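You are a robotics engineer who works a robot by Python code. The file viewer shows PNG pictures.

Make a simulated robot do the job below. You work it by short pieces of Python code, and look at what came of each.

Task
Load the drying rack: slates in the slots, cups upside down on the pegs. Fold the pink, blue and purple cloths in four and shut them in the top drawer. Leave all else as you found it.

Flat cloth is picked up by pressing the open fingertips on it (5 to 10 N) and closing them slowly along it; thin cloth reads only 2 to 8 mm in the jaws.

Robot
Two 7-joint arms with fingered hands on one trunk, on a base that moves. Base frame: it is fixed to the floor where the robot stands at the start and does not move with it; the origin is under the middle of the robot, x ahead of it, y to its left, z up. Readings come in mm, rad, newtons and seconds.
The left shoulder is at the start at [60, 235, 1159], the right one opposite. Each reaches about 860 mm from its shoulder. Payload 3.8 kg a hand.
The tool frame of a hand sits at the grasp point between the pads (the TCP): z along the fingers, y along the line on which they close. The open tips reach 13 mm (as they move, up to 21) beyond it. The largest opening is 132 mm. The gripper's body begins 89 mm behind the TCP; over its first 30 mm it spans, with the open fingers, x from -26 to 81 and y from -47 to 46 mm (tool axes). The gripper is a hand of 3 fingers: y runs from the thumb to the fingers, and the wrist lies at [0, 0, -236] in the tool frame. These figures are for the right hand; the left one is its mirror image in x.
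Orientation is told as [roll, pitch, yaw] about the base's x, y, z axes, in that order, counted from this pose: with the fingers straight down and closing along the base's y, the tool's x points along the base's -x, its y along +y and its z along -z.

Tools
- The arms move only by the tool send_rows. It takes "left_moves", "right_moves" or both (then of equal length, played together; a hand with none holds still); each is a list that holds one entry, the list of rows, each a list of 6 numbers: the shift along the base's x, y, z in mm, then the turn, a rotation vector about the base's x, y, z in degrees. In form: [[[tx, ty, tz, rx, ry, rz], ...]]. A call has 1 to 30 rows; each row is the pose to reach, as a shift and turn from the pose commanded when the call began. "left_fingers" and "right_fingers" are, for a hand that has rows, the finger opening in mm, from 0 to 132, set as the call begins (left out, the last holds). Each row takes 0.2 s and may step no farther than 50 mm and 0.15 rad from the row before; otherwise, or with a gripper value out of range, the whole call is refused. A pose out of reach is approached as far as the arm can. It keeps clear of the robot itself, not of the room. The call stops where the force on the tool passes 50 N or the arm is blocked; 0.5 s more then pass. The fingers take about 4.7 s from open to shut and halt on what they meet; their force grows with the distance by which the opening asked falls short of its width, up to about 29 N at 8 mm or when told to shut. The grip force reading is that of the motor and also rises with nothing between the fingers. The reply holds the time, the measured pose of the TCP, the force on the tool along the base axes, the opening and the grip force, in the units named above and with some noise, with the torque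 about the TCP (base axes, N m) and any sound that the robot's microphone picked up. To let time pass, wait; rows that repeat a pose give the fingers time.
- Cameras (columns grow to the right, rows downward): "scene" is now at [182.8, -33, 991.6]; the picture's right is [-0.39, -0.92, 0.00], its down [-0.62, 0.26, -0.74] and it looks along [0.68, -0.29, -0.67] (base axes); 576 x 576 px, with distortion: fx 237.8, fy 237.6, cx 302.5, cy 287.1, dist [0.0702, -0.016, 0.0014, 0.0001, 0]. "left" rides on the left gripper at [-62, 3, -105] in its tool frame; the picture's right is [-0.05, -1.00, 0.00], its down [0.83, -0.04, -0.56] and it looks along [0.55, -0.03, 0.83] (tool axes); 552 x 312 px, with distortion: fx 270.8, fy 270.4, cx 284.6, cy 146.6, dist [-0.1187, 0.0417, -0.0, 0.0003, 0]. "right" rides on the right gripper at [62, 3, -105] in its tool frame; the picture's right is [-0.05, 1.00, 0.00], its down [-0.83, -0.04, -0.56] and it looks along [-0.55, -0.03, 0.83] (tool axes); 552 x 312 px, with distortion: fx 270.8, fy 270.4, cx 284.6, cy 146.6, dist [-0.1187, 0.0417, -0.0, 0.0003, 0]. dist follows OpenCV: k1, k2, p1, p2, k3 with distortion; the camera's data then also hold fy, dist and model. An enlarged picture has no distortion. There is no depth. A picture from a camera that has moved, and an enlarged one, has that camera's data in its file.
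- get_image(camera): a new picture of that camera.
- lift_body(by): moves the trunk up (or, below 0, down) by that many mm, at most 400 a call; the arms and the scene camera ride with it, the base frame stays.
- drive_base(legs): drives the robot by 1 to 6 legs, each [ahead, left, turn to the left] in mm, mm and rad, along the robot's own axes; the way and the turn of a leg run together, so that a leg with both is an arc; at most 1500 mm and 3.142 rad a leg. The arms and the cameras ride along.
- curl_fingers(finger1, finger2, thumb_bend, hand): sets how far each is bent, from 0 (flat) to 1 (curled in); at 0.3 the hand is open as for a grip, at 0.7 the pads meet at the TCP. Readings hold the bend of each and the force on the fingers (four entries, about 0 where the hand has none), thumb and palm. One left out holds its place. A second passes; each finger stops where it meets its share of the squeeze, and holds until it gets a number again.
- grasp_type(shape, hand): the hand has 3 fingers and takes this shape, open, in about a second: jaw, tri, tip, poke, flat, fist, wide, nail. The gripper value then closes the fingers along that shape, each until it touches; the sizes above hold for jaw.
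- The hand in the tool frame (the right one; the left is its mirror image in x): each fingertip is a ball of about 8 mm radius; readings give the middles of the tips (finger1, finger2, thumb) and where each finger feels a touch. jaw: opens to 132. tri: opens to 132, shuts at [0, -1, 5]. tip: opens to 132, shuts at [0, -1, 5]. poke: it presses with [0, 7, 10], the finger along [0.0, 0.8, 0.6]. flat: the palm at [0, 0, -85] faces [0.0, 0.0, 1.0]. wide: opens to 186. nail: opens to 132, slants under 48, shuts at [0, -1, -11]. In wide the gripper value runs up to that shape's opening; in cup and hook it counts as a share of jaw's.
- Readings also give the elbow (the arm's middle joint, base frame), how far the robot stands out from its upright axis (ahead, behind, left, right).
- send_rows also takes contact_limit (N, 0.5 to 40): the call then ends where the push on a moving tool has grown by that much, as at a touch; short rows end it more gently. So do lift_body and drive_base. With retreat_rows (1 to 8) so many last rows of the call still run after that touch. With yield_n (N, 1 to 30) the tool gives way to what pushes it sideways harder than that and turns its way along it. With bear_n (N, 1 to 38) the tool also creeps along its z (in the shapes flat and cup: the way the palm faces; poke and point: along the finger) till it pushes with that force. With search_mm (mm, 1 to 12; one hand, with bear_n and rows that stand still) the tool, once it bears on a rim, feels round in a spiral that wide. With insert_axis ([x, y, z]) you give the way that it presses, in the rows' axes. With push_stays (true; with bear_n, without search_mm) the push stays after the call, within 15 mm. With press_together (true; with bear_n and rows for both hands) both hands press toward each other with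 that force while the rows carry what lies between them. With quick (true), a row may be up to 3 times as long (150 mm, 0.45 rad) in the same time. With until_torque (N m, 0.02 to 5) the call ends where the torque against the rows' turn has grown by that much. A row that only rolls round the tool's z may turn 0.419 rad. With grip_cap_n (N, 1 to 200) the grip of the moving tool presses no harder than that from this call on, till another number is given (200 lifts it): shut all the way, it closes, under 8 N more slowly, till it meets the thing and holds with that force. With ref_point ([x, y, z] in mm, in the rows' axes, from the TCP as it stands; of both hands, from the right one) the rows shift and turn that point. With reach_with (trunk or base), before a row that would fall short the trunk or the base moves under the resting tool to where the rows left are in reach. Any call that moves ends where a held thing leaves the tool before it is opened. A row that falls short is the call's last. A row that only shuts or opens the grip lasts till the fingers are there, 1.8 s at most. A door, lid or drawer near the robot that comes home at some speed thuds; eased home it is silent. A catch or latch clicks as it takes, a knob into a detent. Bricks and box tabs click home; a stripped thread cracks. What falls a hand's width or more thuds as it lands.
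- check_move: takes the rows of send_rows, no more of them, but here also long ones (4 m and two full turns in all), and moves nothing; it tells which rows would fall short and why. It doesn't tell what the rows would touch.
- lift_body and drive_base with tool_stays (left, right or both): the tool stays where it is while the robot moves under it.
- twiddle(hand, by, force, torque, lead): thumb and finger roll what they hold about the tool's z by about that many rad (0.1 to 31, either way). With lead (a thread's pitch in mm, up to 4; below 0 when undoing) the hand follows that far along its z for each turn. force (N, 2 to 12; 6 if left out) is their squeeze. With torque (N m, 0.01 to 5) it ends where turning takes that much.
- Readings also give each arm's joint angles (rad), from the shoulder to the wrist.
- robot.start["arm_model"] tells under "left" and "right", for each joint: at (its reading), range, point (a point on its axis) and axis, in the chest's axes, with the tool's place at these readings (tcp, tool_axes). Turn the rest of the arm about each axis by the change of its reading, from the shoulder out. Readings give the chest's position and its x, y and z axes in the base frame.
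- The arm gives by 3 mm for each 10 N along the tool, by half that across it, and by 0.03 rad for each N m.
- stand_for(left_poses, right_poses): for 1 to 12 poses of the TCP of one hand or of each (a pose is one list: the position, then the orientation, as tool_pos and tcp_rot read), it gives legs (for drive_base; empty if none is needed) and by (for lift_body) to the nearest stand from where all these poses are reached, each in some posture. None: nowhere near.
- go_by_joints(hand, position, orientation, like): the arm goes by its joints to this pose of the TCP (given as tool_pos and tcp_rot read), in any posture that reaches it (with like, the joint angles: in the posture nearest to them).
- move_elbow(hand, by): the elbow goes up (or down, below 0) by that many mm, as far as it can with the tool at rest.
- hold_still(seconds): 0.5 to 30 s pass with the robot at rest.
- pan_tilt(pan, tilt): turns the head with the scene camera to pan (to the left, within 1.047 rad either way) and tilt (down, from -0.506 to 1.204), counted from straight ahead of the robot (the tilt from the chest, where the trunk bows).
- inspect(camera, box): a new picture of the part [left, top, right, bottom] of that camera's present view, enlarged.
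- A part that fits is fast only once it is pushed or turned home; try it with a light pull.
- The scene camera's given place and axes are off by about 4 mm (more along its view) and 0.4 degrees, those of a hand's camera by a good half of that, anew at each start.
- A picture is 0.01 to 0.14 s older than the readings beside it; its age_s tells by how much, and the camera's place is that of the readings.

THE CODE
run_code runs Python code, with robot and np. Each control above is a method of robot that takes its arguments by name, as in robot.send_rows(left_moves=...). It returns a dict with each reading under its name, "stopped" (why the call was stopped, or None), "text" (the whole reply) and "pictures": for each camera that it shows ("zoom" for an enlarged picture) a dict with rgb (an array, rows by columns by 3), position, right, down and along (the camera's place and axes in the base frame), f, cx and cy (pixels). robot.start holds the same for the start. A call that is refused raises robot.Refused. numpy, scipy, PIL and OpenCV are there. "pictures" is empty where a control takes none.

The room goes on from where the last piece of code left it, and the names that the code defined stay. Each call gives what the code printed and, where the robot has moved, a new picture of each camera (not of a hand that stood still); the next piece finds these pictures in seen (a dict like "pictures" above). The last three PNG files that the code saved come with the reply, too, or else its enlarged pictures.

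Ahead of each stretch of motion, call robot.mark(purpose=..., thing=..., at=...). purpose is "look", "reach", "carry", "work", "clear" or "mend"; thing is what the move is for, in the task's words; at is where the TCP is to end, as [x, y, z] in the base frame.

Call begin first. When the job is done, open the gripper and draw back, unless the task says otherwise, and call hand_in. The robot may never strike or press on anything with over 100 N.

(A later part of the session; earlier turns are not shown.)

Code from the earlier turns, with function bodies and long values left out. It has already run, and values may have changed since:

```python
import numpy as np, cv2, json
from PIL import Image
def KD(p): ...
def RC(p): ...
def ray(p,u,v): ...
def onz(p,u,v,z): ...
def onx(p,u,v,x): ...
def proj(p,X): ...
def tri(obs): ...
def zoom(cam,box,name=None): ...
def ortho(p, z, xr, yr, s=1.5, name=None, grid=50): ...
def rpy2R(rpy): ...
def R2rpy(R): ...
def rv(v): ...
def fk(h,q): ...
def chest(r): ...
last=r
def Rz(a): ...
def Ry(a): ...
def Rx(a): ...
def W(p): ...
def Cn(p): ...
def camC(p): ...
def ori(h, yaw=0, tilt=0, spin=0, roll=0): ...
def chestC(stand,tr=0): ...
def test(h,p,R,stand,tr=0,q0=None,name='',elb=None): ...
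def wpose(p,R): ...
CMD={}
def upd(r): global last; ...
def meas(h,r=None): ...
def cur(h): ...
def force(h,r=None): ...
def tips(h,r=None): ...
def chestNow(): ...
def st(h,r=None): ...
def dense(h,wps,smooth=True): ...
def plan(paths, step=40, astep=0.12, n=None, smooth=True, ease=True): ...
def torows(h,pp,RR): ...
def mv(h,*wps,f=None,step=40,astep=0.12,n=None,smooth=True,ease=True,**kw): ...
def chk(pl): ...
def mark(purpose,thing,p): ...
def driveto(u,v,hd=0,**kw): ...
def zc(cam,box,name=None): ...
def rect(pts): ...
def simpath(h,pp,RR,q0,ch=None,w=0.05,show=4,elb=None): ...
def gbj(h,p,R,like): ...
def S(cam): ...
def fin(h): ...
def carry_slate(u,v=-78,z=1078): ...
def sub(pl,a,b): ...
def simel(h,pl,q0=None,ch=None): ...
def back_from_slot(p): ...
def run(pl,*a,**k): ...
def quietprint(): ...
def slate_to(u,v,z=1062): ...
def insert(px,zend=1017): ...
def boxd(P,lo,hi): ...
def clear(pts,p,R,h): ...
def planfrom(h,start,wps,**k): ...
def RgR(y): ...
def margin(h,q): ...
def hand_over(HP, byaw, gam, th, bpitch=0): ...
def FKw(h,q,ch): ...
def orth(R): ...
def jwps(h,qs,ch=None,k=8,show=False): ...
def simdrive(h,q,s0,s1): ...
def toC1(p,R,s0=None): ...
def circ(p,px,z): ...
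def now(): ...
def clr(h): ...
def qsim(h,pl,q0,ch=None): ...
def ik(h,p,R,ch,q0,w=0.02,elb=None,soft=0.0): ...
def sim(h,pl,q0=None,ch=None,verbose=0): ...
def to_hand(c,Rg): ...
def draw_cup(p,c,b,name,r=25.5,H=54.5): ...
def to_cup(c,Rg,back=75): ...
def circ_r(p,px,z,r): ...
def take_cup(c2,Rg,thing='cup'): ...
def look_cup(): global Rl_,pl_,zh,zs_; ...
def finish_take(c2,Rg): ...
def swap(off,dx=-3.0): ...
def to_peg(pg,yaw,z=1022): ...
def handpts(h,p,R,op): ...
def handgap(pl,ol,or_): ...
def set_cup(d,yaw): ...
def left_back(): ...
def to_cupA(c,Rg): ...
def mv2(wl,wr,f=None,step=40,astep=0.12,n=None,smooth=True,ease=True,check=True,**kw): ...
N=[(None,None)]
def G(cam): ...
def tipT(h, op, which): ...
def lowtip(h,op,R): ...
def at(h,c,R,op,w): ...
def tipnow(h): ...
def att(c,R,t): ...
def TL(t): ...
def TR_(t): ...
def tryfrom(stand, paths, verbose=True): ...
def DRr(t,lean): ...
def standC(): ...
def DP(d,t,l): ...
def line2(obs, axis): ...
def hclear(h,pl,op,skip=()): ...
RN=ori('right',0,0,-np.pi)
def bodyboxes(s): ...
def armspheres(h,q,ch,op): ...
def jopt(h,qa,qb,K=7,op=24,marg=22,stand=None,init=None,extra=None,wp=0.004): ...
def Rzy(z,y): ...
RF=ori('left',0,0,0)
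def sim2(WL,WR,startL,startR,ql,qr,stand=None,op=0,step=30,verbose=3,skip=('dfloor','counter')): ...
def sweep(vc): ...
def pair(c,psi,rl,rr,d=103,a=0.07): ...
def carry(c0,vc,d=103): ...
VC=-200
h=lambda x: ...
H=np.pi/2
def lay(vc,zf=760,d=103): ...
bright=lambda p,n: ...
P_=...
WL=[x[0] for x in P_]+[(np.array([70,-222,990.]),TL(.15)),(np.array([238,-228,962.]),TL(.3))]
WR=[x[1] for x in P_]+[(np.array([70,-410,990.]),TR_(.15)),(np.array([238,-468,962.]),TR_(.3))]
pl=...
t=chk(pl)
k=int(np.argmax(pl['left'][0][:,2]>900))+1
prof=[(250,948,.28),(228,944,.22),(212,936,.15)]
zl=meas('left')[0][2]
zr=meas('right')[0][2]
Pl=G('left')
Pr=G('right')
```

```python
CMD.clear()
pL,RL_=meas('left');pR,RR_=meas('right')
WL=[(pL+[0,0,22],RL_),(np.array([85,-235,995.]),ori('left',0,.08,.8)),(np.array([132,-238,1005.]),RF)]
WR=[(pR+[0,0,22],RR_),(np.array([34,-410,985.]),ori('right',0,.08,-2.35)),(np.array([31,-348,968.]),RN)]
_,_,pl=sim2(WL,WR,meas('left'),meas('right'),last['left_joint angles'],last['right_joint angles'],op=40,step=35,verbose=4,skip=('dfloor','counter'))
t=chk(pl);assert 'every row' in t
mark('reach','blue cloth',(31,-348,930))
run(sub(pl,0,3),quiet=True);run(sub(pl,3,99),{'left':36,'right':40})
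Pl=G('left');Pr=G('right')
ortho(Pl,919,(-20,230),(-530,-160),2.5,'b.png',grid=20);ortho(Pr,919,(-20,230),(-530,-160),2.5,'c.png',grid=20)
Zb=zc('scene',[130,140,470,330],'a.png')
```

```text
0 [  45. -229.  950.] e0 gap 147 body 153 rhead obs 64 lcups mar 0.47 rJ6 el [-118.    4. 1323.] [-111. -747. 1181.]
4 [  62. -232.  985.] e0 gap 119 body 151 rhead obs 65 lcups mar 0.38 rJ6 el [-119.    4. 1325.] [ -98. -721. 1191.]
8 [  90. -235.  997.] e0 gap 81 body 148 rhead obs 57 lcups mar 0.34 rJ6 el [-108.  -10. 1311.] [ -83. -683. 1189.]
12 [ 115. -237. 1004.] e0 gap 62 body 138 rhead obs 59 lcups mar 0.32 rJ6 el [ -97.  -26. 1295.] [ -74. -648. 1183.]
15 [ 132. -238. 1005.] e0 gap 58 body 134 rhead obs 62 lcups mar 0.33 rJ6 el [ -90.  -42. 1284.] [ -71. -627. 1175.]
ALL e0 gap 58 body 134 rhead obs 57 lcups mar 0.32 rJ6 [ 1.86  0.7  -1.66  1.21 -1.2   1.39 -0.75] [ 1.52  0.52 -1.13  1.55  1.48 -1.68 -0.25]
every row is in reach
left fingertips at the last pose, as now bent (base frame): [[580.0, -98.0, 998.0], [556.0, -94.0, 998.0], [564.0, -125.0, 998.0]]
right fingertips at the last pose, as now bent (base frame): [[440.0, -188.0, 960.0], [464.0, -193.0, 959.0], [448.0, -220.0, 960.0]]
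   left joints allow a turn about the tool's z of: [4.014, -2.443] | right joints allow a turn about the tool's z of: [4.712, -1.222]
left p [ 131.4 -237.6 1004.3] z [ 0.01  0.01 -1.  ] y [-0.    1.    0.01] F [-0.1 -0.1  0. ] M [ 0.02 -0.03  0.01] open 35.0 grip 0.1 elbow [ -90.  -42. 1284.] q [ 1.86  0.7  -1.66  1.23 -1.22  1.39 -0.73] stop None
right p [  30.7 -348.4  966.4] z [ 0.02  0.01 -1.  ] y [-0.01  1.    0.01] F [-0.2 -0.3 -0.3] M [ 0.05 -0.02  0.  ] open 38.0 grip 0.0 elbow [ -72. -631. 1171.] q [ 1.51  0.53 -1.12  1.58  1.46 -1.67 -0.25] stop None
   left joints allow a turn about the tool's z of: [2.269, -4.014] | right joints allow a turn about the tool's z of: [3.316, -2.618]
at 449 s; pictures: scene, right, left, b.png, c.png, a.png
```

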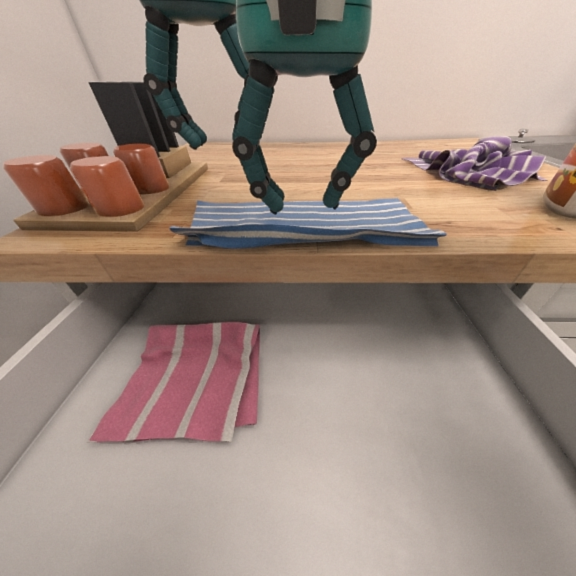

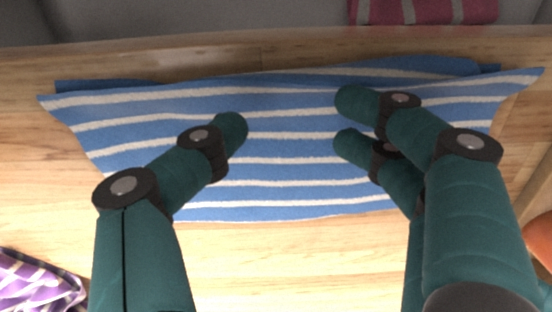

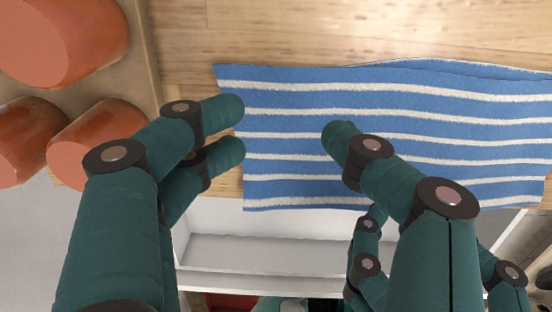

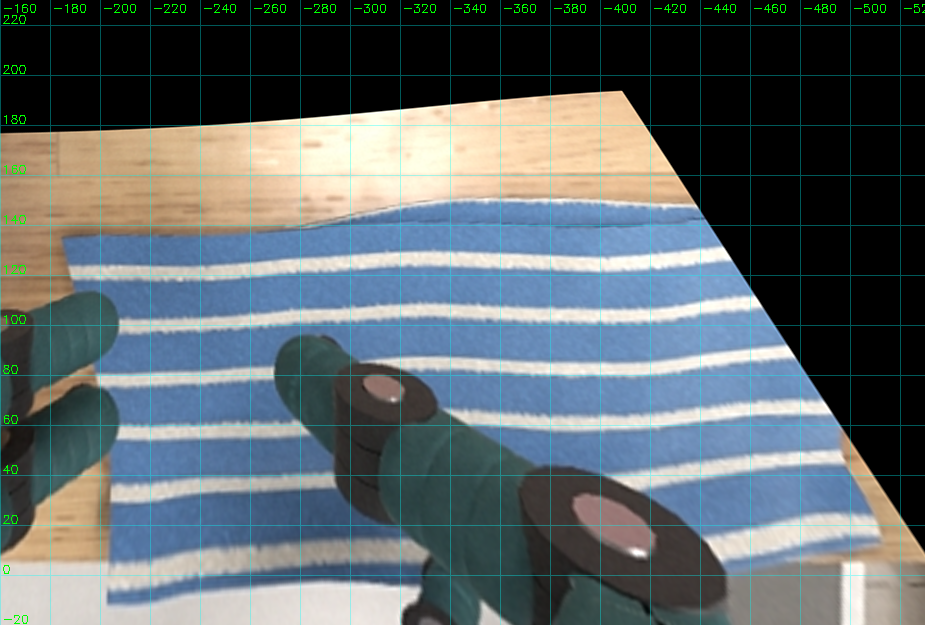

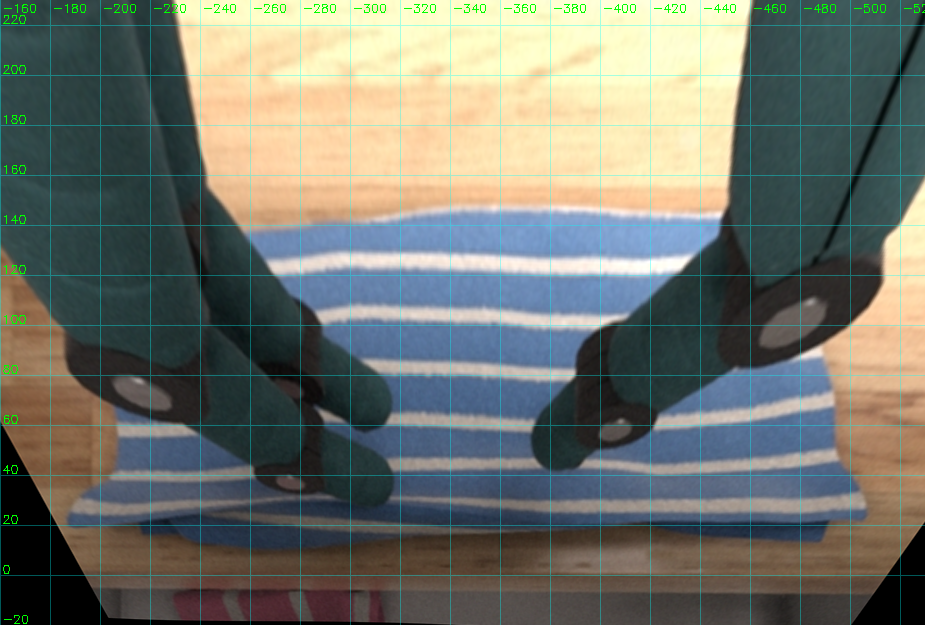

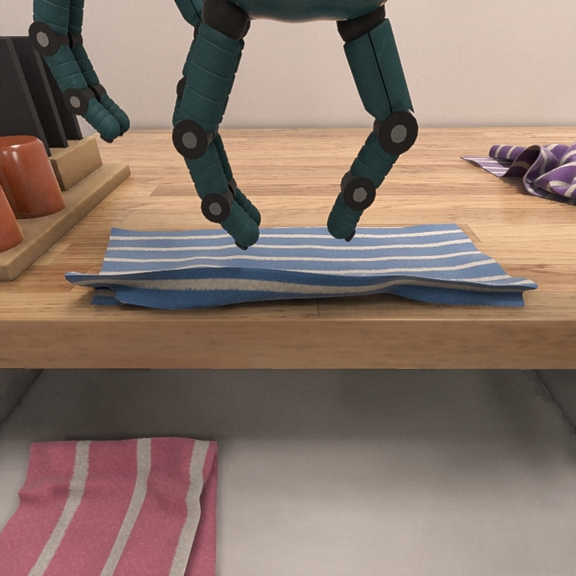

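```python
CMD.clear()
mv('right',(np.array([33,-344,936.]),RN),n=3,quiet=True)
mv('right',(None,None),n=1,hold=6,bear_n=7)
mark('work','blue cloth',(33,-344,929))
mv('right',(None,None),n=1,hold=9,f=0,bear_n=7,grip_cap_n=20)
Pl=G('left');ortho(Pl,919,(-20,230),(-530,-160),2.5,'c.png',grid=20)
CMD.clear();pr=meas('right')[0]
RL_=Ry(-.1)@Rx(.4)@RN
WR=[(pr+[0,0,5],Ry(-.05)@Rx(.25)@RN),(pr+[0,0,9],RL_),(pr+[0,0,9],RL_)]
WL=[(np.array([130,-262,1000.]),RF),(np.array([125,-325,975.]),RF),(np.array([124,-334,948.]),RF)]
_,_,pl=sim2(WL,WR,meas('left'),meas('right'),last['left_joint angles'],last['right_joint angles'],op=10,step=25,verbose=0,skip=('dfloor','counter'))
t=chk(pl);assert 'every row' in t
mark('reach','blue cloth',(124,-334,930))
run(pl)
Pl=G('left');Pr=G('right')
Image.fromarray(Pr['rgb']).resize((1104,624),Image.BICUBIC).save('a.png')
ortho(Pl,919,(20,200),(-490,-170),2.5,'b.png',grid=20);
```

```text
right joints allow a turn about the tool's z of: [3.316, -2.618]
right p [  33.5 -342.7  926.8] z [ 0.  0. -1.] y [0. 1. 0.] F [-0.5 -1.2  6.8] M [0.15 0.02 0.02] open 41.2 grip 0.0 elbow [ -74. -622. 1150.] q [ 1.46  0.49 -1.16  1.52  1.41 -1.63 -0.26] stop None
   right joints allow a turn about the tool's z of: [3.316, -2.618]
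right p [  33.4 -343.2  927. ] z [ 0.01  0.   -1.  ] y [0. 1. 0.] F [ 0.9 -1.4  7.5] M [0.01 0.01 0.  ] open 1.0 grip 20.1 elbow [ -73. -624. 1150.] q [ 1.46  0.49 -1.16  1.52  1.41 -1.63 -0.26] stop None
   right joints allow a turn about the tool's z of: [3.316, -2.618]
ALL e0 gap 22 body 133 rhead obs 78 lcups mar 0.42 rJ6 [ 1.82  0.44 -1.67  1.06 -1.23  1.33 -0.65] [ 1.24  0.7  -1.    1.79  1.36 -1.32 -0.33]
every row is in reach
left fingertips at the last pose, as now bent (base frame): [[561.0, -181.0, 942.0], [537.0, -177.0, 942.0], [541.0, -231.0, 943.0]]
right fingertips at the last pose, as now bent (base frame): [[442.0, -195.0, 928.0], [466.0, -198.0, 930.0], [452.0, -212.0, 923.0]]
left p [ 124.9 -333.7  948.4] z [-0.01  0.   -1.  ] y [-0.  1.  0.] F [-0.2 -0.1  0. ] M [ 0.03 -0.05  0.02] open 35.0 grip 0.0 elbow [ -74. -120. 1244.] q [ 1.81  0.43 -1.66  1.05 -1.24  1.35 -0.65] stop None
right p [  32.9 -344.1  933.2] z [ 0.08  0.39 -0.92] y [-0.05  0.92  0.38] F [-0.5 -1.   1.8] M [ 0.08 -0.06 -0.03] open 0.7 grip 20.1 elbow [-104. -708. 1111.] q [ 1.24  0.7  -1.    1.78  1.36 -1.32 -0.34] stop None
   left joints allow a turn about the tool's z of: [2.269, -3.84] | right joints allow a turn about the tool's z of: [3.665, -2.618]
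at 458 s; pictures: scene, right, left, c.png, a.png, b.png
```

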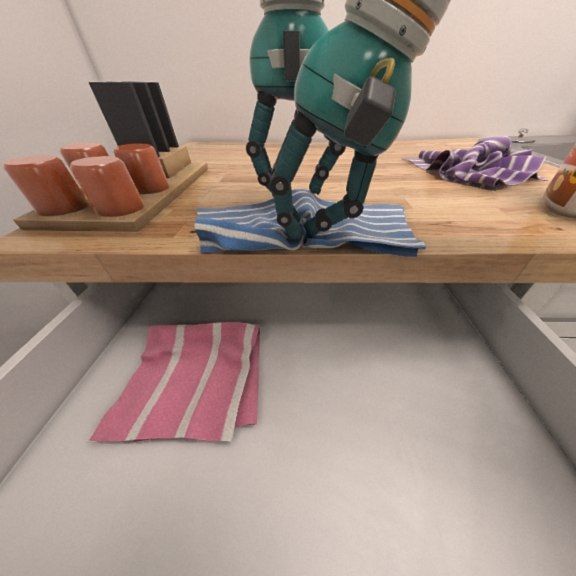

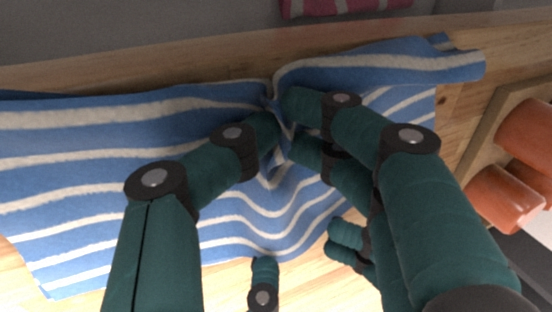

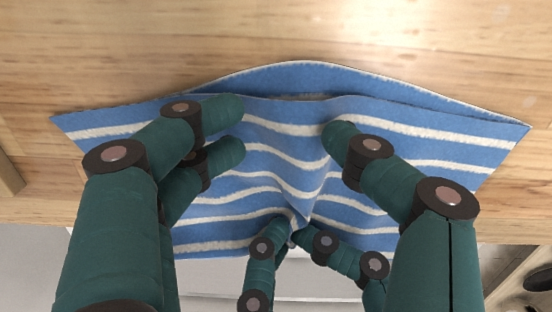

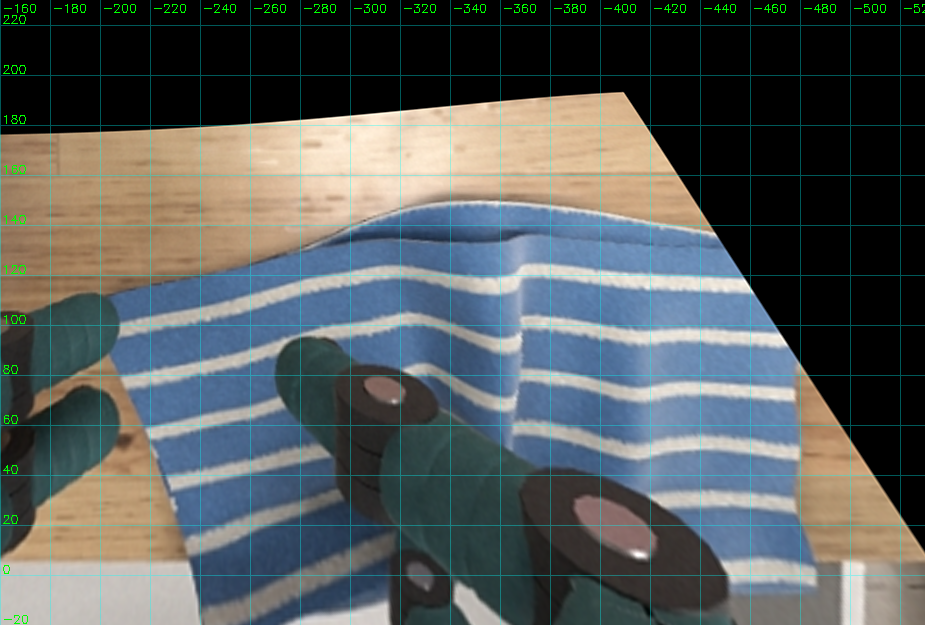

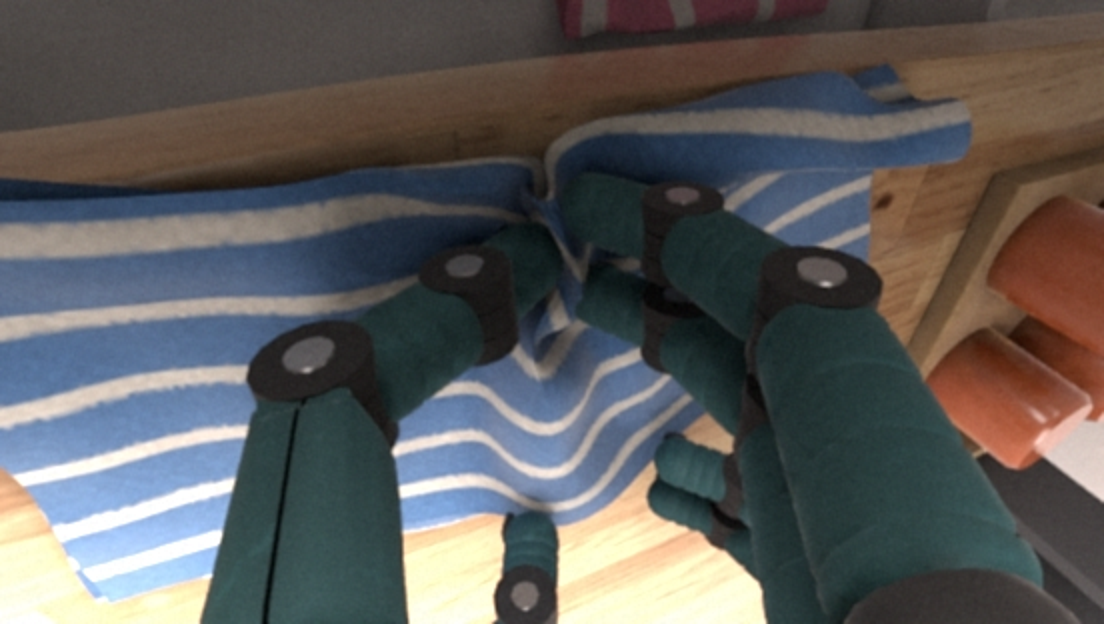

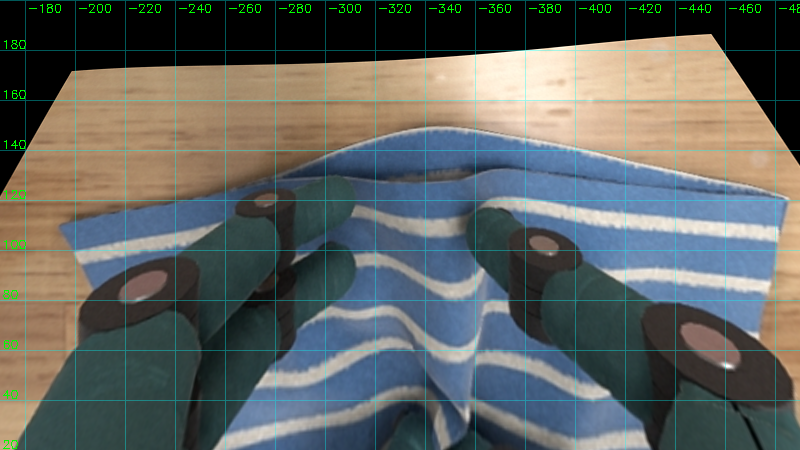

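```python
CMD.clear()
mv('left',(np.array([121,-334,933.]),RF),n=2,f=40,quiet=True)
mv('left',(None,None),n=1,hold=5,bear_n=7)
mark('work','blue cloth',(121,-334,929))
mv('left',(None,None),n=1,hold=8,f=0,bear_n=7,grip_cap_n=20)
st('right')
Pl=G('left');Pr=G('right')
Image.fromarray(Pl['rgb']).resize((1104,624),Image.BICUBIC).save('b.png')
Image.fromarray(Pr['rgb']).resize((1104,624),Image.BICUBIC).save('c.png')
CMD.clear();pL=meas('left')[0];pR=meas('right')[0];c0=(pL+pR)/2;dv=pL-pR;D=np.hypot(*dv[:2]);ps0=np.arctan2(dv[1],dv[0]);print(c0,D,ps0)
def carry(c0,vc,d,a,ps0=0):
    return [pair((c0[0]-3,c0[1],1000),ps0+.03,0,.4,d,a*.6),pair((c0[0]-25,c0[1]+(vc-c0[1])*.05,1072),.3,.08,.42,d,a*.85),pair((-65,(vc+c0[1])/2,1062),1.0,.28,.46,d,a),pair((-125,vc,1020),1.42,.45,.5,d,a)]
def lay(vc,d,a,zf=759):
    return [pair((-160,vc,975),H,.54,.56,d,a),pair((-186,vc,zf+158),H,.6,.6,d,a),pair((-180,vc,zf+124),H,.53,.53,d,a),pair((-143,vc,zf+105),H,.42,.42,d,a),pair((-100,vc,zf+62),H,.25,.25,d,a),pair((-66,vc,zf+34),H,.03,.03,d,a),pair((-34,vc,zf+29),H,-.25,-.25,d,a)]
VC=-368;AS=.15
P_=carry(c0,VC,D,AS,ps0)+lay(VC,D,AS);WL=[x[0] for x in P_];WR=[x[1] for x in P_]
_,_,pl=sim2(WL,WR,meas('left'),meas('right'),last['left_joint angles'],last['right_joint angles'],step=24,skip=('dfloor',))
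chk(pl);
```

```text
left joints allow a turn about the tool's z of: [2.269, -4.014]
left p [ 121.5 -334.6  928.4] z [ 0.01  0.01 -1.  ] y [-0.  1.  0.] F [-0.9  0.3  8.2] M [ 0.13 -0.07  0.01] open 40.6 grip 0.1 elbow [ -73. -120. 1239.] q [ 1.8   0.43 -1.7   1.08 -1.24  1.29 -0.63] stop None
   left joints allow a turn about the tool's z of: [2.269, -4.014]
left p [ 121.7 -335.   928.5] z [ 0.01  0.   -1.  ] y [-0.  1.  0.] F [-0.7 -0.8  7.1] M [ 0.01 -0.05  0.  ] open 0.0 grip 20.3 elbow [ -73. -119. 1239.] q [ 1.8   0.43 -1.7   1.08 -1.24  1.28 -0.63] stop None
   left joints allow a turn about the tool's z of: [2.269, -4.014]
right p [  32.2 -344.   933. ] z [ 0.08  0.39 -0.92] y [-0.05  0.92  0.38] F [ 0.3 -0.9  1.9] M [ 0.08 -0.08 -0.02] open 0.3 grip 20.3 elbow [-103. -708. 1111.] q [ 1.24  0.7  -1.    1.78  1.36 -1.32 -0.34] stop None
[  76.96 -339.49  930.75] 89.89816460862808 0.10026345736734366
0 [ 122. -335.  940.] e0 gap 18 body 134 rhead obs 7 lcounter mar 0.67 rJ6 el [ -74. -121. 1243.] [-103. -708. 1116.]
3 [ 118. -333. 1005.] e0 gap 25 body 137 rhead obs 70 rcounter mar 0.51 lJ6 el [ -79. -129. 1269.] [ -95. -705. 1148.]
6 [  98. -328. 1071.] e0 gap 29 body 125 rhead obs 109 rbottletop mar 0.36 lJ6 el [ -88. -133. 1305.] [ -94. -711. 1179.]
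9 [  48. -322. 1070.] e0 gap 28 body 110 rhead obs 111 rbottletop mar 0.39 lJ6 el [ -94. -105. 1322.] [-100. -723. 1168.]
12 [ -24. -316. 1064.] e0 gap 29 body 86 rhead obs 120 rbottletop mar 0.35 rJ6 el [-105.  -72. 1343.] [-107. -733. 1155.]
15 [ -85. -320. 1044.] e0 gap 28 body 57 rhead obs 123 rbottletop mar 0.28 rJ6 el [-110.  -55. 1347.] [-110. -735. 1141.]
18 [-137. -323. 1004.] e0 gap 25 body 32 rhead obs 127 rbottletop mar 0.27 rJ6 el [-107.  -42. 1334.] [-110. -730. 1127.]
21 [-176. -323.  950.] e0 gap 24 body 4 lhead obs 103 ldfront mar 0.32 rJ6 el [ -95.  -42. 1303.] [-119. -728. 1096.]
24 [-181. -323.  886.] e0 gap 25 body 28 rhead obs 65 rdfront mar 0.39 rJ6 el [ -84.  -57. 1270.] [-134. -732. 1065.]
27 [-129. -323.  851.] e0 gap 27 body 67 rhead obs 51 lcounter mar 0.45 rJ6 el [ -81.  -70. 1268.] [-133. -731. 1065.]
30 [ -81. -323.  803.] e0 gap 29 body 92 lhead obs 19 lcounter mar 0.36 lJ3 el [ -79. -106. 1270.] [-140. -733. 1053.]
33 [ -39. -323.  788.] e0 gap 29 body 65 lhead obs 17 lcounter mar 0.36 lJ3 el [ -76. -109. 1257.] [-149. -739. 1043.]
34 [ -34. -323.  788.] e0 gap 29 body 58 lhead obs 18 lcounter mar 0.38 lJ3 el [ -75. -105. 1249.] [-151. -739. 1040.]
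ALL e0 gap 18 body -1 lhead obs 7 lcounter mar 0.27 rJ6 [ 1.86  0.46 -2.19  1.94 -2.18  0.65  2.22] [ 0.98  0.73 -1.24  2.03  0.8  -1.36 -1.64]
every row is in reach
left fingertips at the last pose, as now bent (base frame): [[390.0, -159.0, 778.0], [386.0, -182.0, 781.0], [401.0, -172.0, 784.0]]
right fingertips at the last pose, as now bent (base frame): [[374.0, -270.0, 780.0], [378.0, -246.0, 784.0], [391.0, -261.0, 787.0]]
at 464 s; pictures: scene, left, b.png, c.png
```

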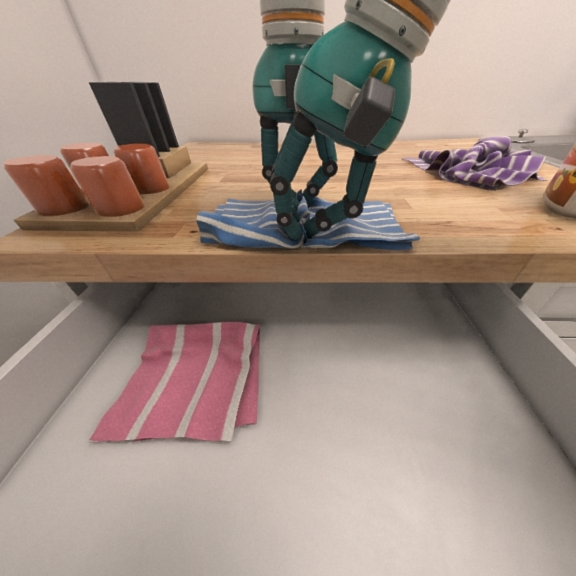

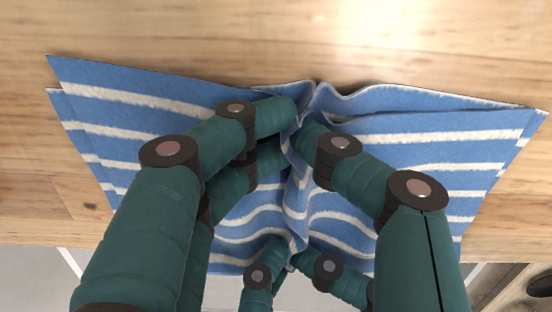

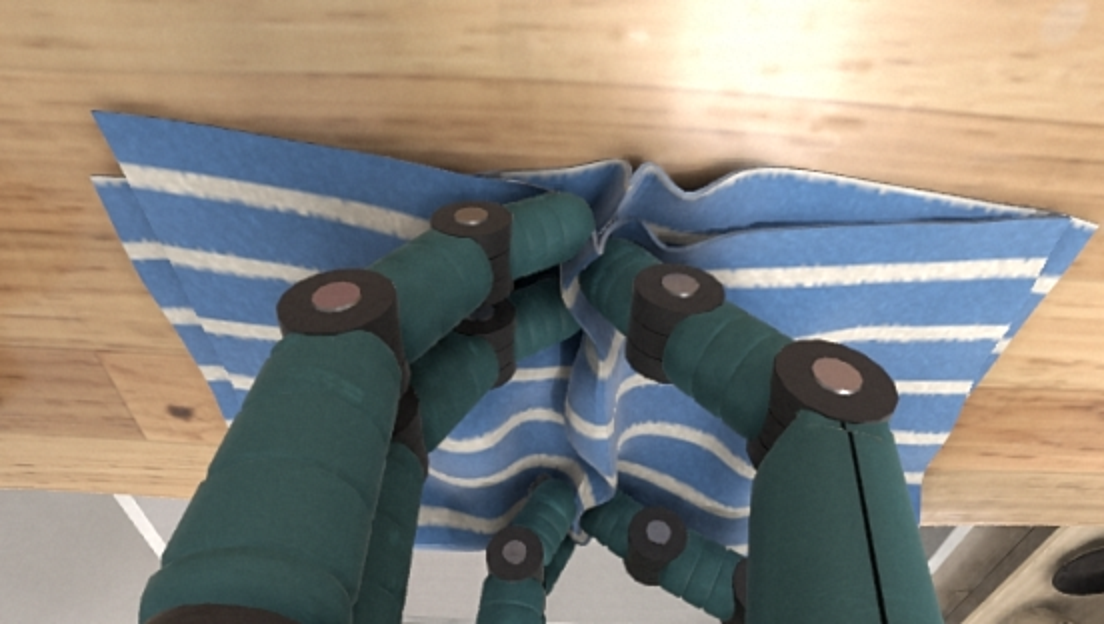

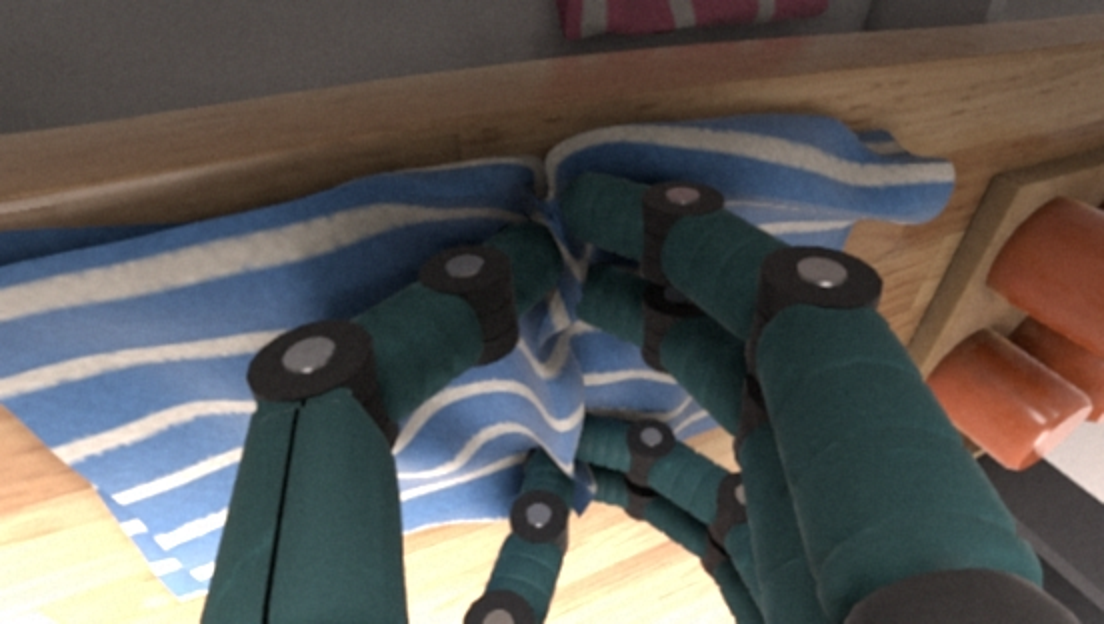

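```python
k=int(np.argmin(np.abs((pl['left'][0][:,0]+pl['right'][0][:,0])/2+85)))+1;print(k)
mark('carry','blue cloth',(-34,VC,788))
run(sub(pl,0,k));PLB=sub(pl,k,99)
Pl=G('left');Pr=G('right');Ps=G('scene')
Image.fromarray(Ps['rgb']).resize((1152,1152),Image.BICUBIC).save('a.png')
Image.fromarray(Pl['rgb']).resize((1104,624),Image.BICUBIC).save('b.png')
Image.fromarray(Pr['rgb']).resize((1104,624),Image.BICUBIC).save('c.png')
```

```text
15
left p [ -65.9 -316.5 1049.9] z [-0.36 -0.01 -0.93] y [-0.83  0.46  0.31] F [ 0.1 -0.4 -0.1] M [ 0.06 -0.01 -0.03] open 0.0 grip 20.0 elbow [-108.  -53. 1341.] q [ 2.05  0.72 -1.7   1.65 -0.78  1.42  0.66] stop None
right p [-102.8 -399.  1054. ] z [-0.35  0.31 -0.88] y [-0.83  0.33  0.45] F [ 0.  -0.2  0.3] M [ 0.05 -0.1  -0.07] open 0.3 grip 20.4 elbow [-107. -732. 1146.] q [ 1.29  0.8  -0.74  1.95  1.96 -1.72 -1.25] stop None
   left joints allow a turn about the tool's z of: [4.014, -2.967] | right joints allow a turn about the tool's z of: [5.061, -1.745]
at 469 s; pictures: scene, right, left, a.png, b.png, c.png
```

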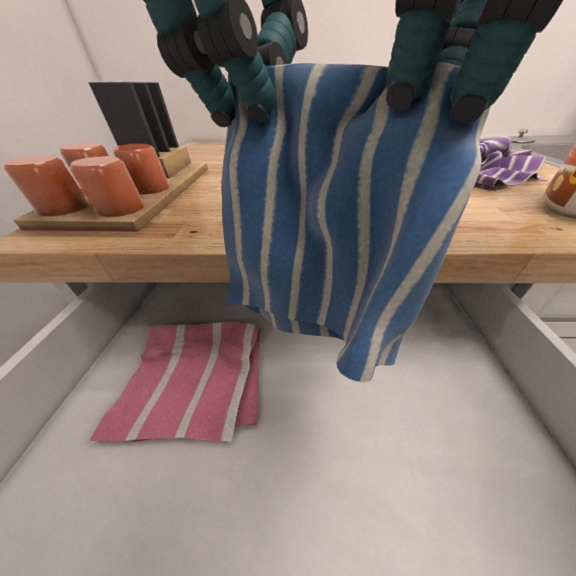

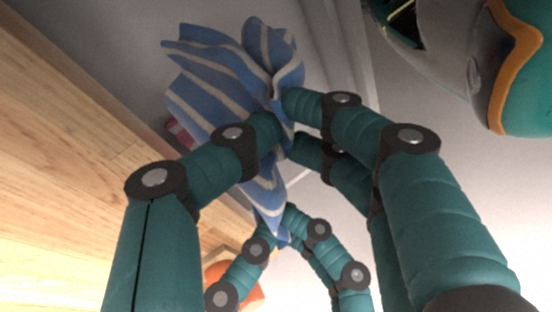

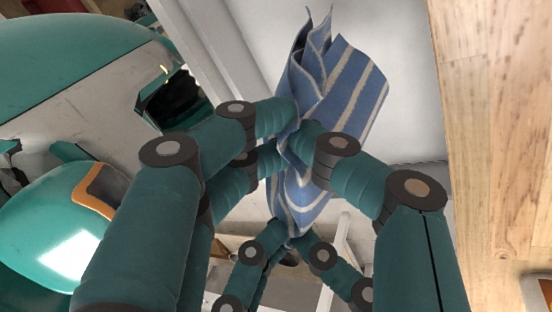

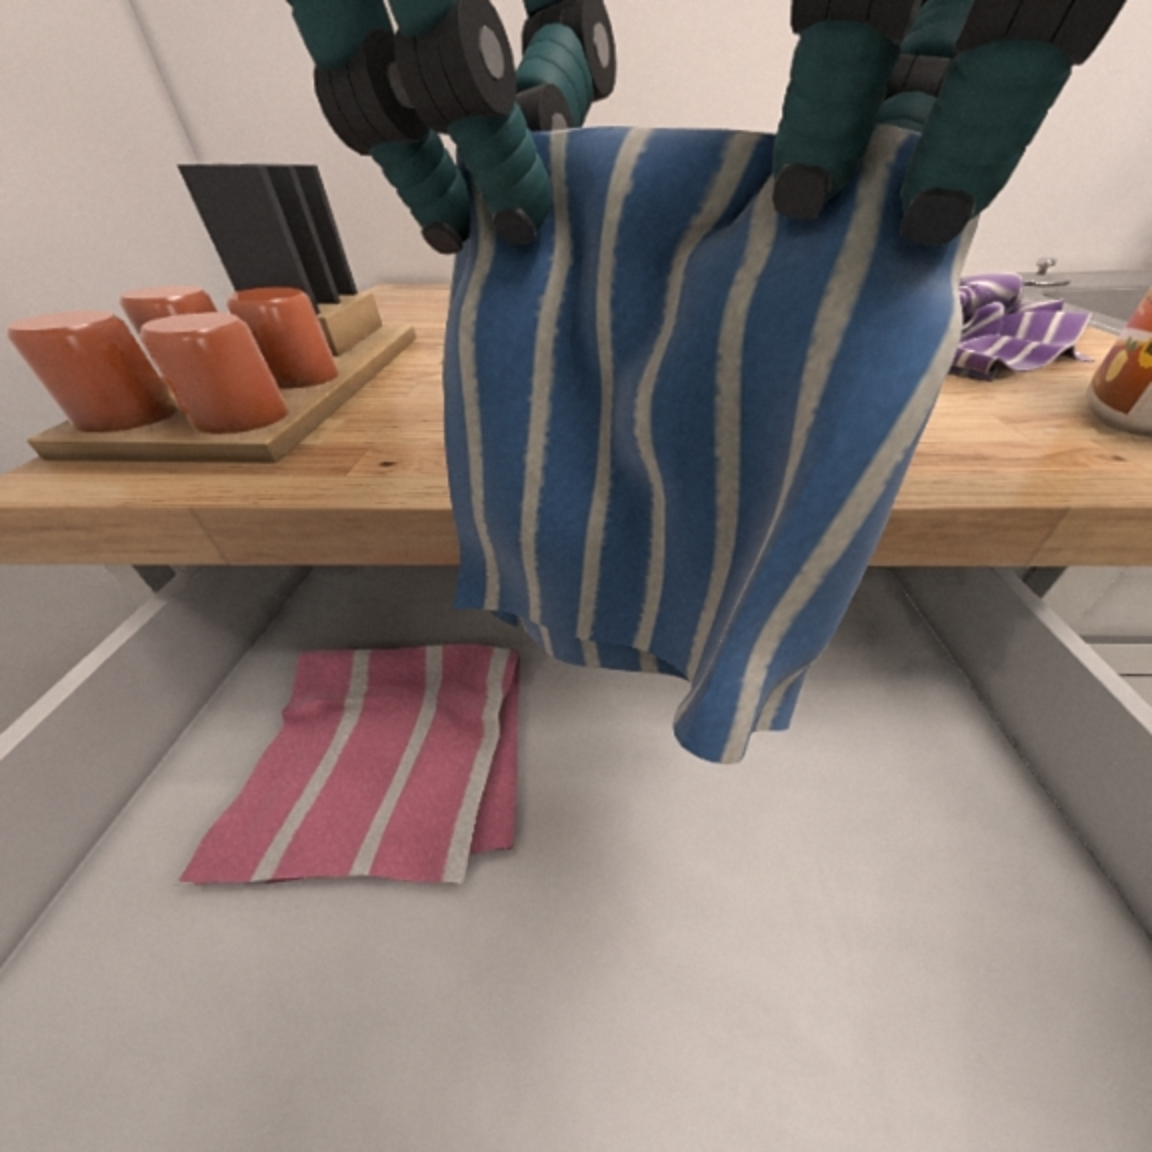

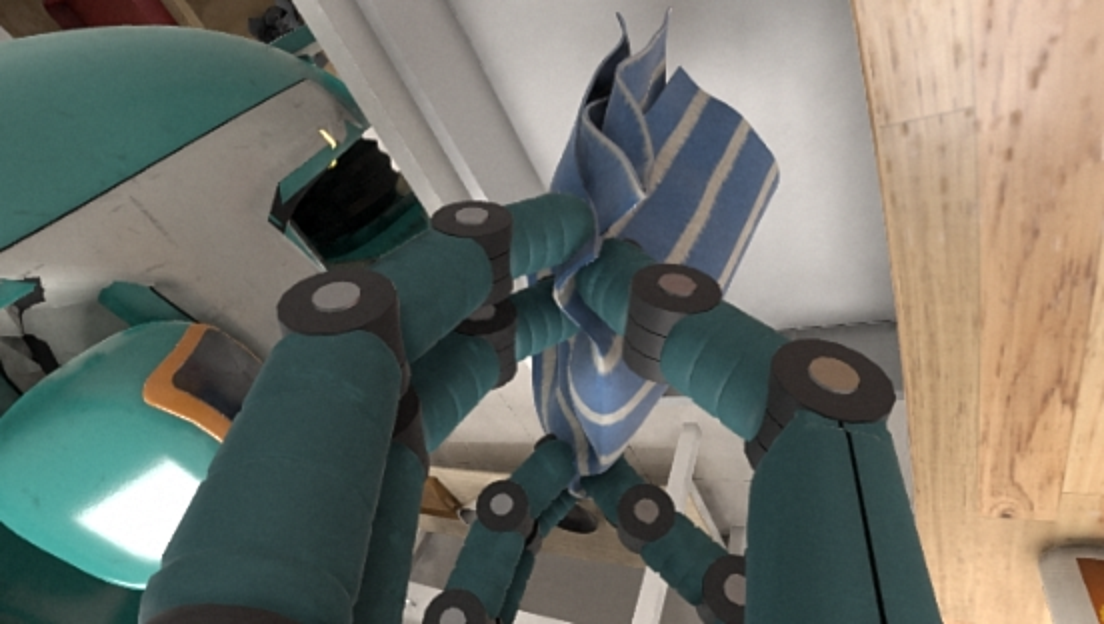

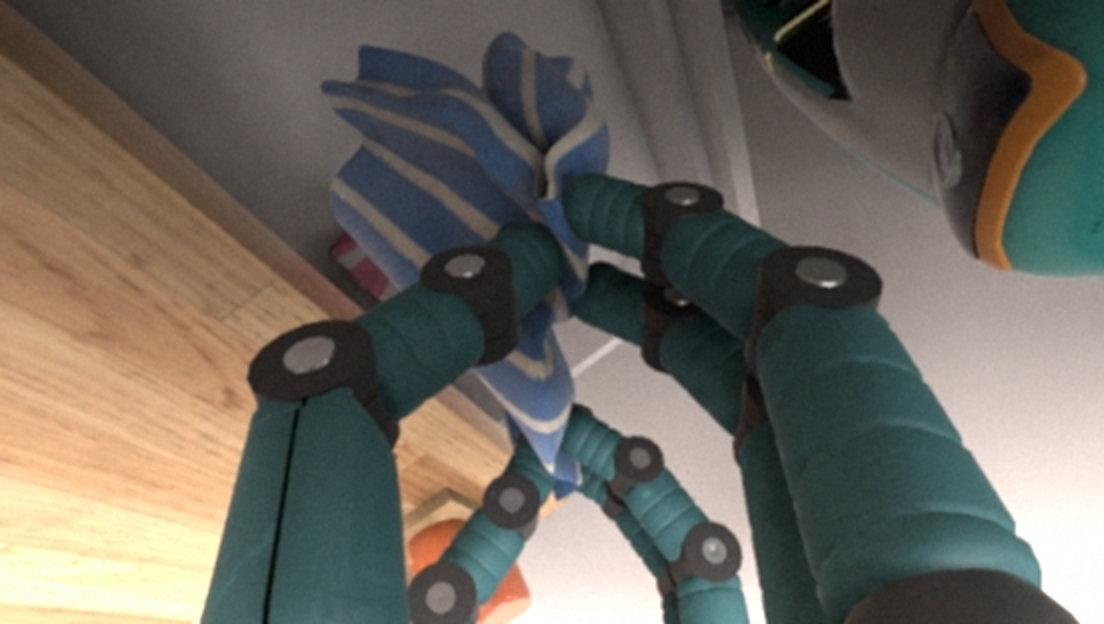

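```python
run(PLB)
Pl=G('left');Pr=G('right')
Zs=zc('scene',[200,280,460,540],'a.png')
bright(Pl,'b.png');bright(Pr,'c.png')
```

```text
left p [ -34.5 -322.5  786.7] z [ 0.26 -0.16 -0.95] y [-0.97 -0.03 -0.26] F [0.2 0.  0.7] M [0.01 0.01 0.01] open 0.0 grip 20.3 elbow [ -75. -107. 1252.] q [ 1.87  0.46 -2.21  1.96 -2.24  0.63  2.27] stop None
right p [ -34.4 -412.3  788.1] z [ 0.25  0.13 -0.96] y [-0.97  0.04 -0.25] F [-0.5 -0.4 -0.3] M [ 0.07 -0.05  0.02] open 0.0 grip 19.5 elbow [-152. -736. 1035.] q [ 0.97  0.72 -1.22  2.03  0.78 -1.39 -1.64] stop None
   left joints allow a turn about the tool's z of: [6.109, -2.094] | right joints allow a turn about the tool's z of: [4.014, -2.793]
at 474 s; pictures: scene, right, left, a.png, b.png, c.png
```

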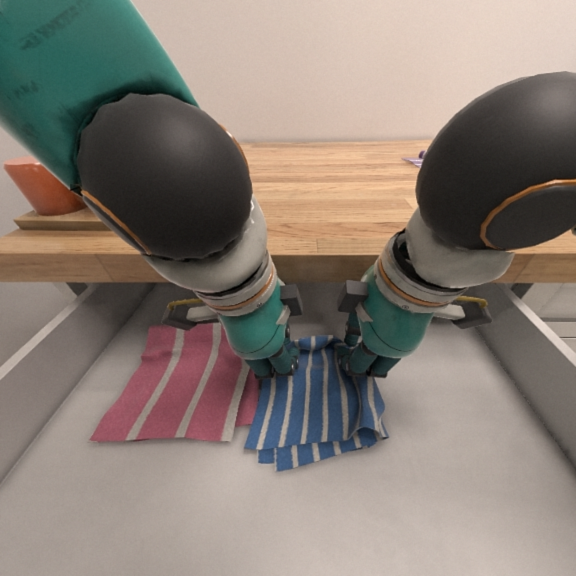

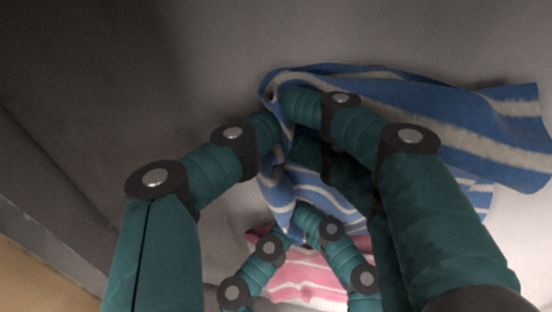

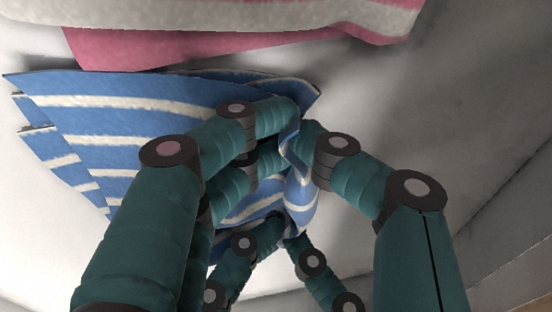

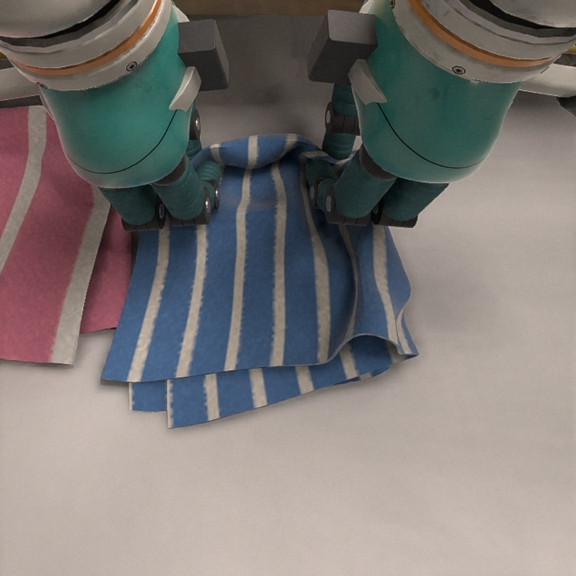

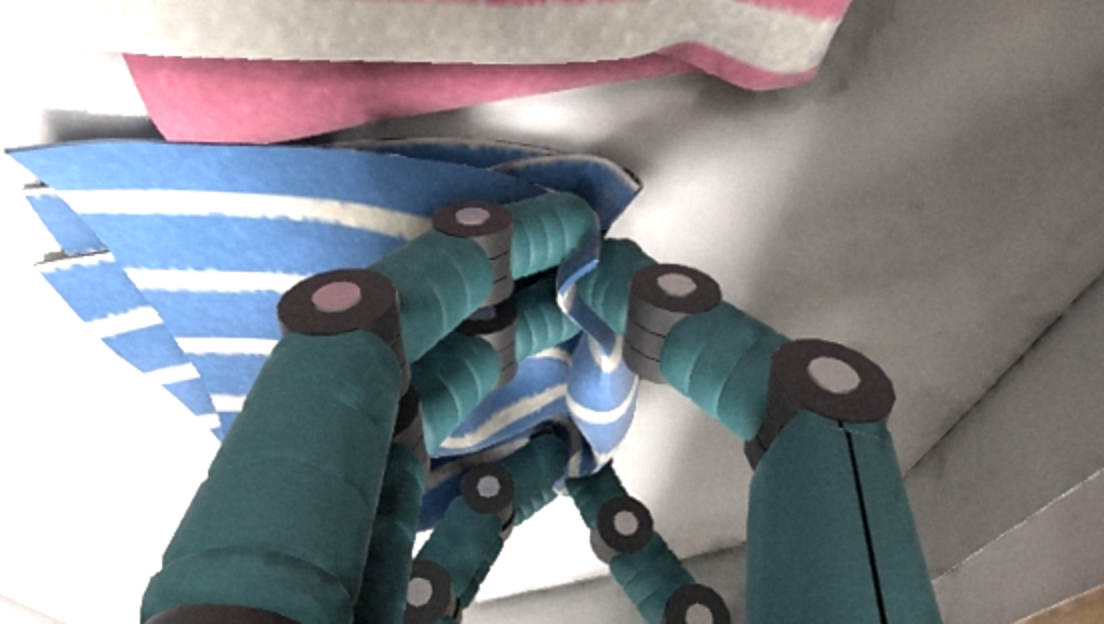

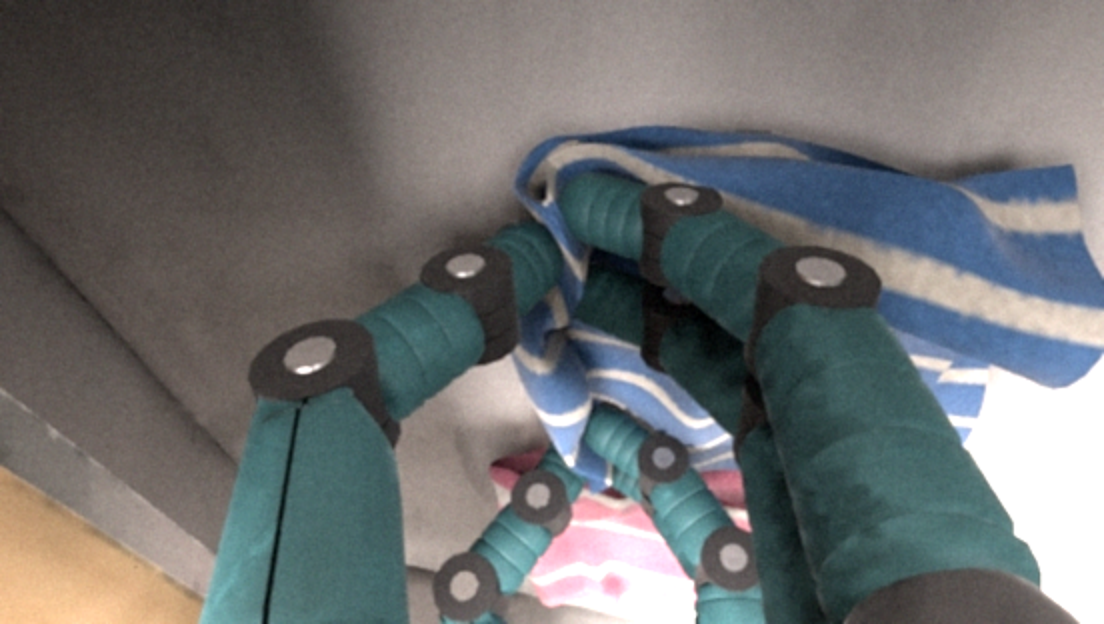

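```python
CMD.clear()
mark('clear','blue cloth',(-70,VC,860))
a,b=pair((-30,VC,790),H,-.3,-.3,D,AS)
mv2([a],[b],n=2,hold=4,f=24,check=False)
P_=[pair((-34,VC,802),H,-.33,-.33,D+4,AS),pair((-50,VC,828),H,-.3,-.3,D+14,AS*.8),pair((-72,VC,868),H,-.15,-.15,D+50,.05)]
WL=[x[0] for x in P_];WR=[x[1] for x in P_]
_,_,pl=sim2(WL,WR,meas('left'),meas('right'),last['left_joint angles'],last['right_joint angles'],op=24,step=22,verbose=1,skip=('dfloor',))
run(pl)
Pl=G('left');Pr=G('right')
Zs=zc('scene',[200,280,460,540],'a.png')
bright(Pl,'b.png');bright(Pr,'c.png')
```

```text
left p [ -30.5 -323.2  789.4] z [ 0.3  -0.14 -0.94] y [-0.96 -0.05 -0.29] F [-0.1 -0.   0.4] M [ 0.03 -0.04  0.02] open 25.7 grip 0.0 elbow [ -75. -109. 1249.] q [ 1.86  0.45 -2.19  1.96 -2.27  0.69  2.32] stop None
right p [ -29.8 -413.6  789.7] z [ 0.3   0.14 -0.94] y [-0.95  0.05 -0.29] F [-0.3 -0.7 -0.4] M [ 0.1  -0.04  0.02] open 26.4 grip 0.0 elbow [-155. -741. 1034.] q [ 0.96  0.73 -1.23  2.05  0.73 -1.38 -1.62] stop None
   left joints allow a turn about the tool's z of: [6.109, -2.094] | right joints allow a turn about the tool's z of: [3.84, -2.793]
0 [ -33. -321.  801.] e0 gap 31 body 41 lhead obs -1 rcounter mar 0.39 lJ3 el [ -76. -105. 1256.] [-156. -743. 1037.]
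1 [ -45. -318.  820.] e0 gap 34 body 33 lhead obs 5 lcounter mar 0.35 rJ4 el [ -80. -106. 1278.] [-150. -744. 1047.]
2 [ -57. -312.  840.] e0 gap 38 body 33 lhead obs 13 lcounter mar 0.32 rJ4 el [ -87. -108. 1303.] [-144. -744. 1059.]
3 [ -67. -303.  859.] e0 gap 49 body 39 lhead obs 20 lcounter mar 0.30 rJ4 el [ -95. -105. 1326.] [-138. -745. 1072.]
4 [ -72. -298.  868.] e0 gap 56 body 43 lhead obs 23 lcounter mar 0.30 rJ4 el [ -99. -100. 1336.] [-135. -747. 1079.]
ALL e0 gap 31 body 33 lhead obs -1 rcounter mar 0.30 rJ4 [ 2.1   0.55 -2.18  2.13 -1.77  0.66  1.98] [ 1.09  0.79 -1.12  2.21  1.07 -1.63 -1.58]
left p [ -71.7 -298.7  867.9] z [ 0.15 -0.05 -0.99] y [-0.99 -0.01 -0.15] F [-0.1  0.1  0.2] M [ 0.   -0.02  0.01] open 25.7 grip 0.1 elbow [-102. -114. 1345.] q [ 2.15  0.52 -2.22  2.13 -1.77  0.6   2.02] stop None
right p [ -71.3 -437.8  867.5] z [ 0.15  0.05 -0.99] y [-0.99  0.01 -0.15] F [-0.1 -0.6 -0.3] M [ 0.08 -0.02  0.01] open 26.7 grip 0.1 elbow [-134. -746. 1078.] q [ 1.09  0.79 -1.12  2.22  1.06 -1.63 -1.57] stop None
   left joints allow a turn about the tool's z of: [5.411, -1.047] | right joints allow a turn about the tool's z of: [4.712, -1.571]
at 477 s; pictures: scene, right, left, a.png, b.png, c.png
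```

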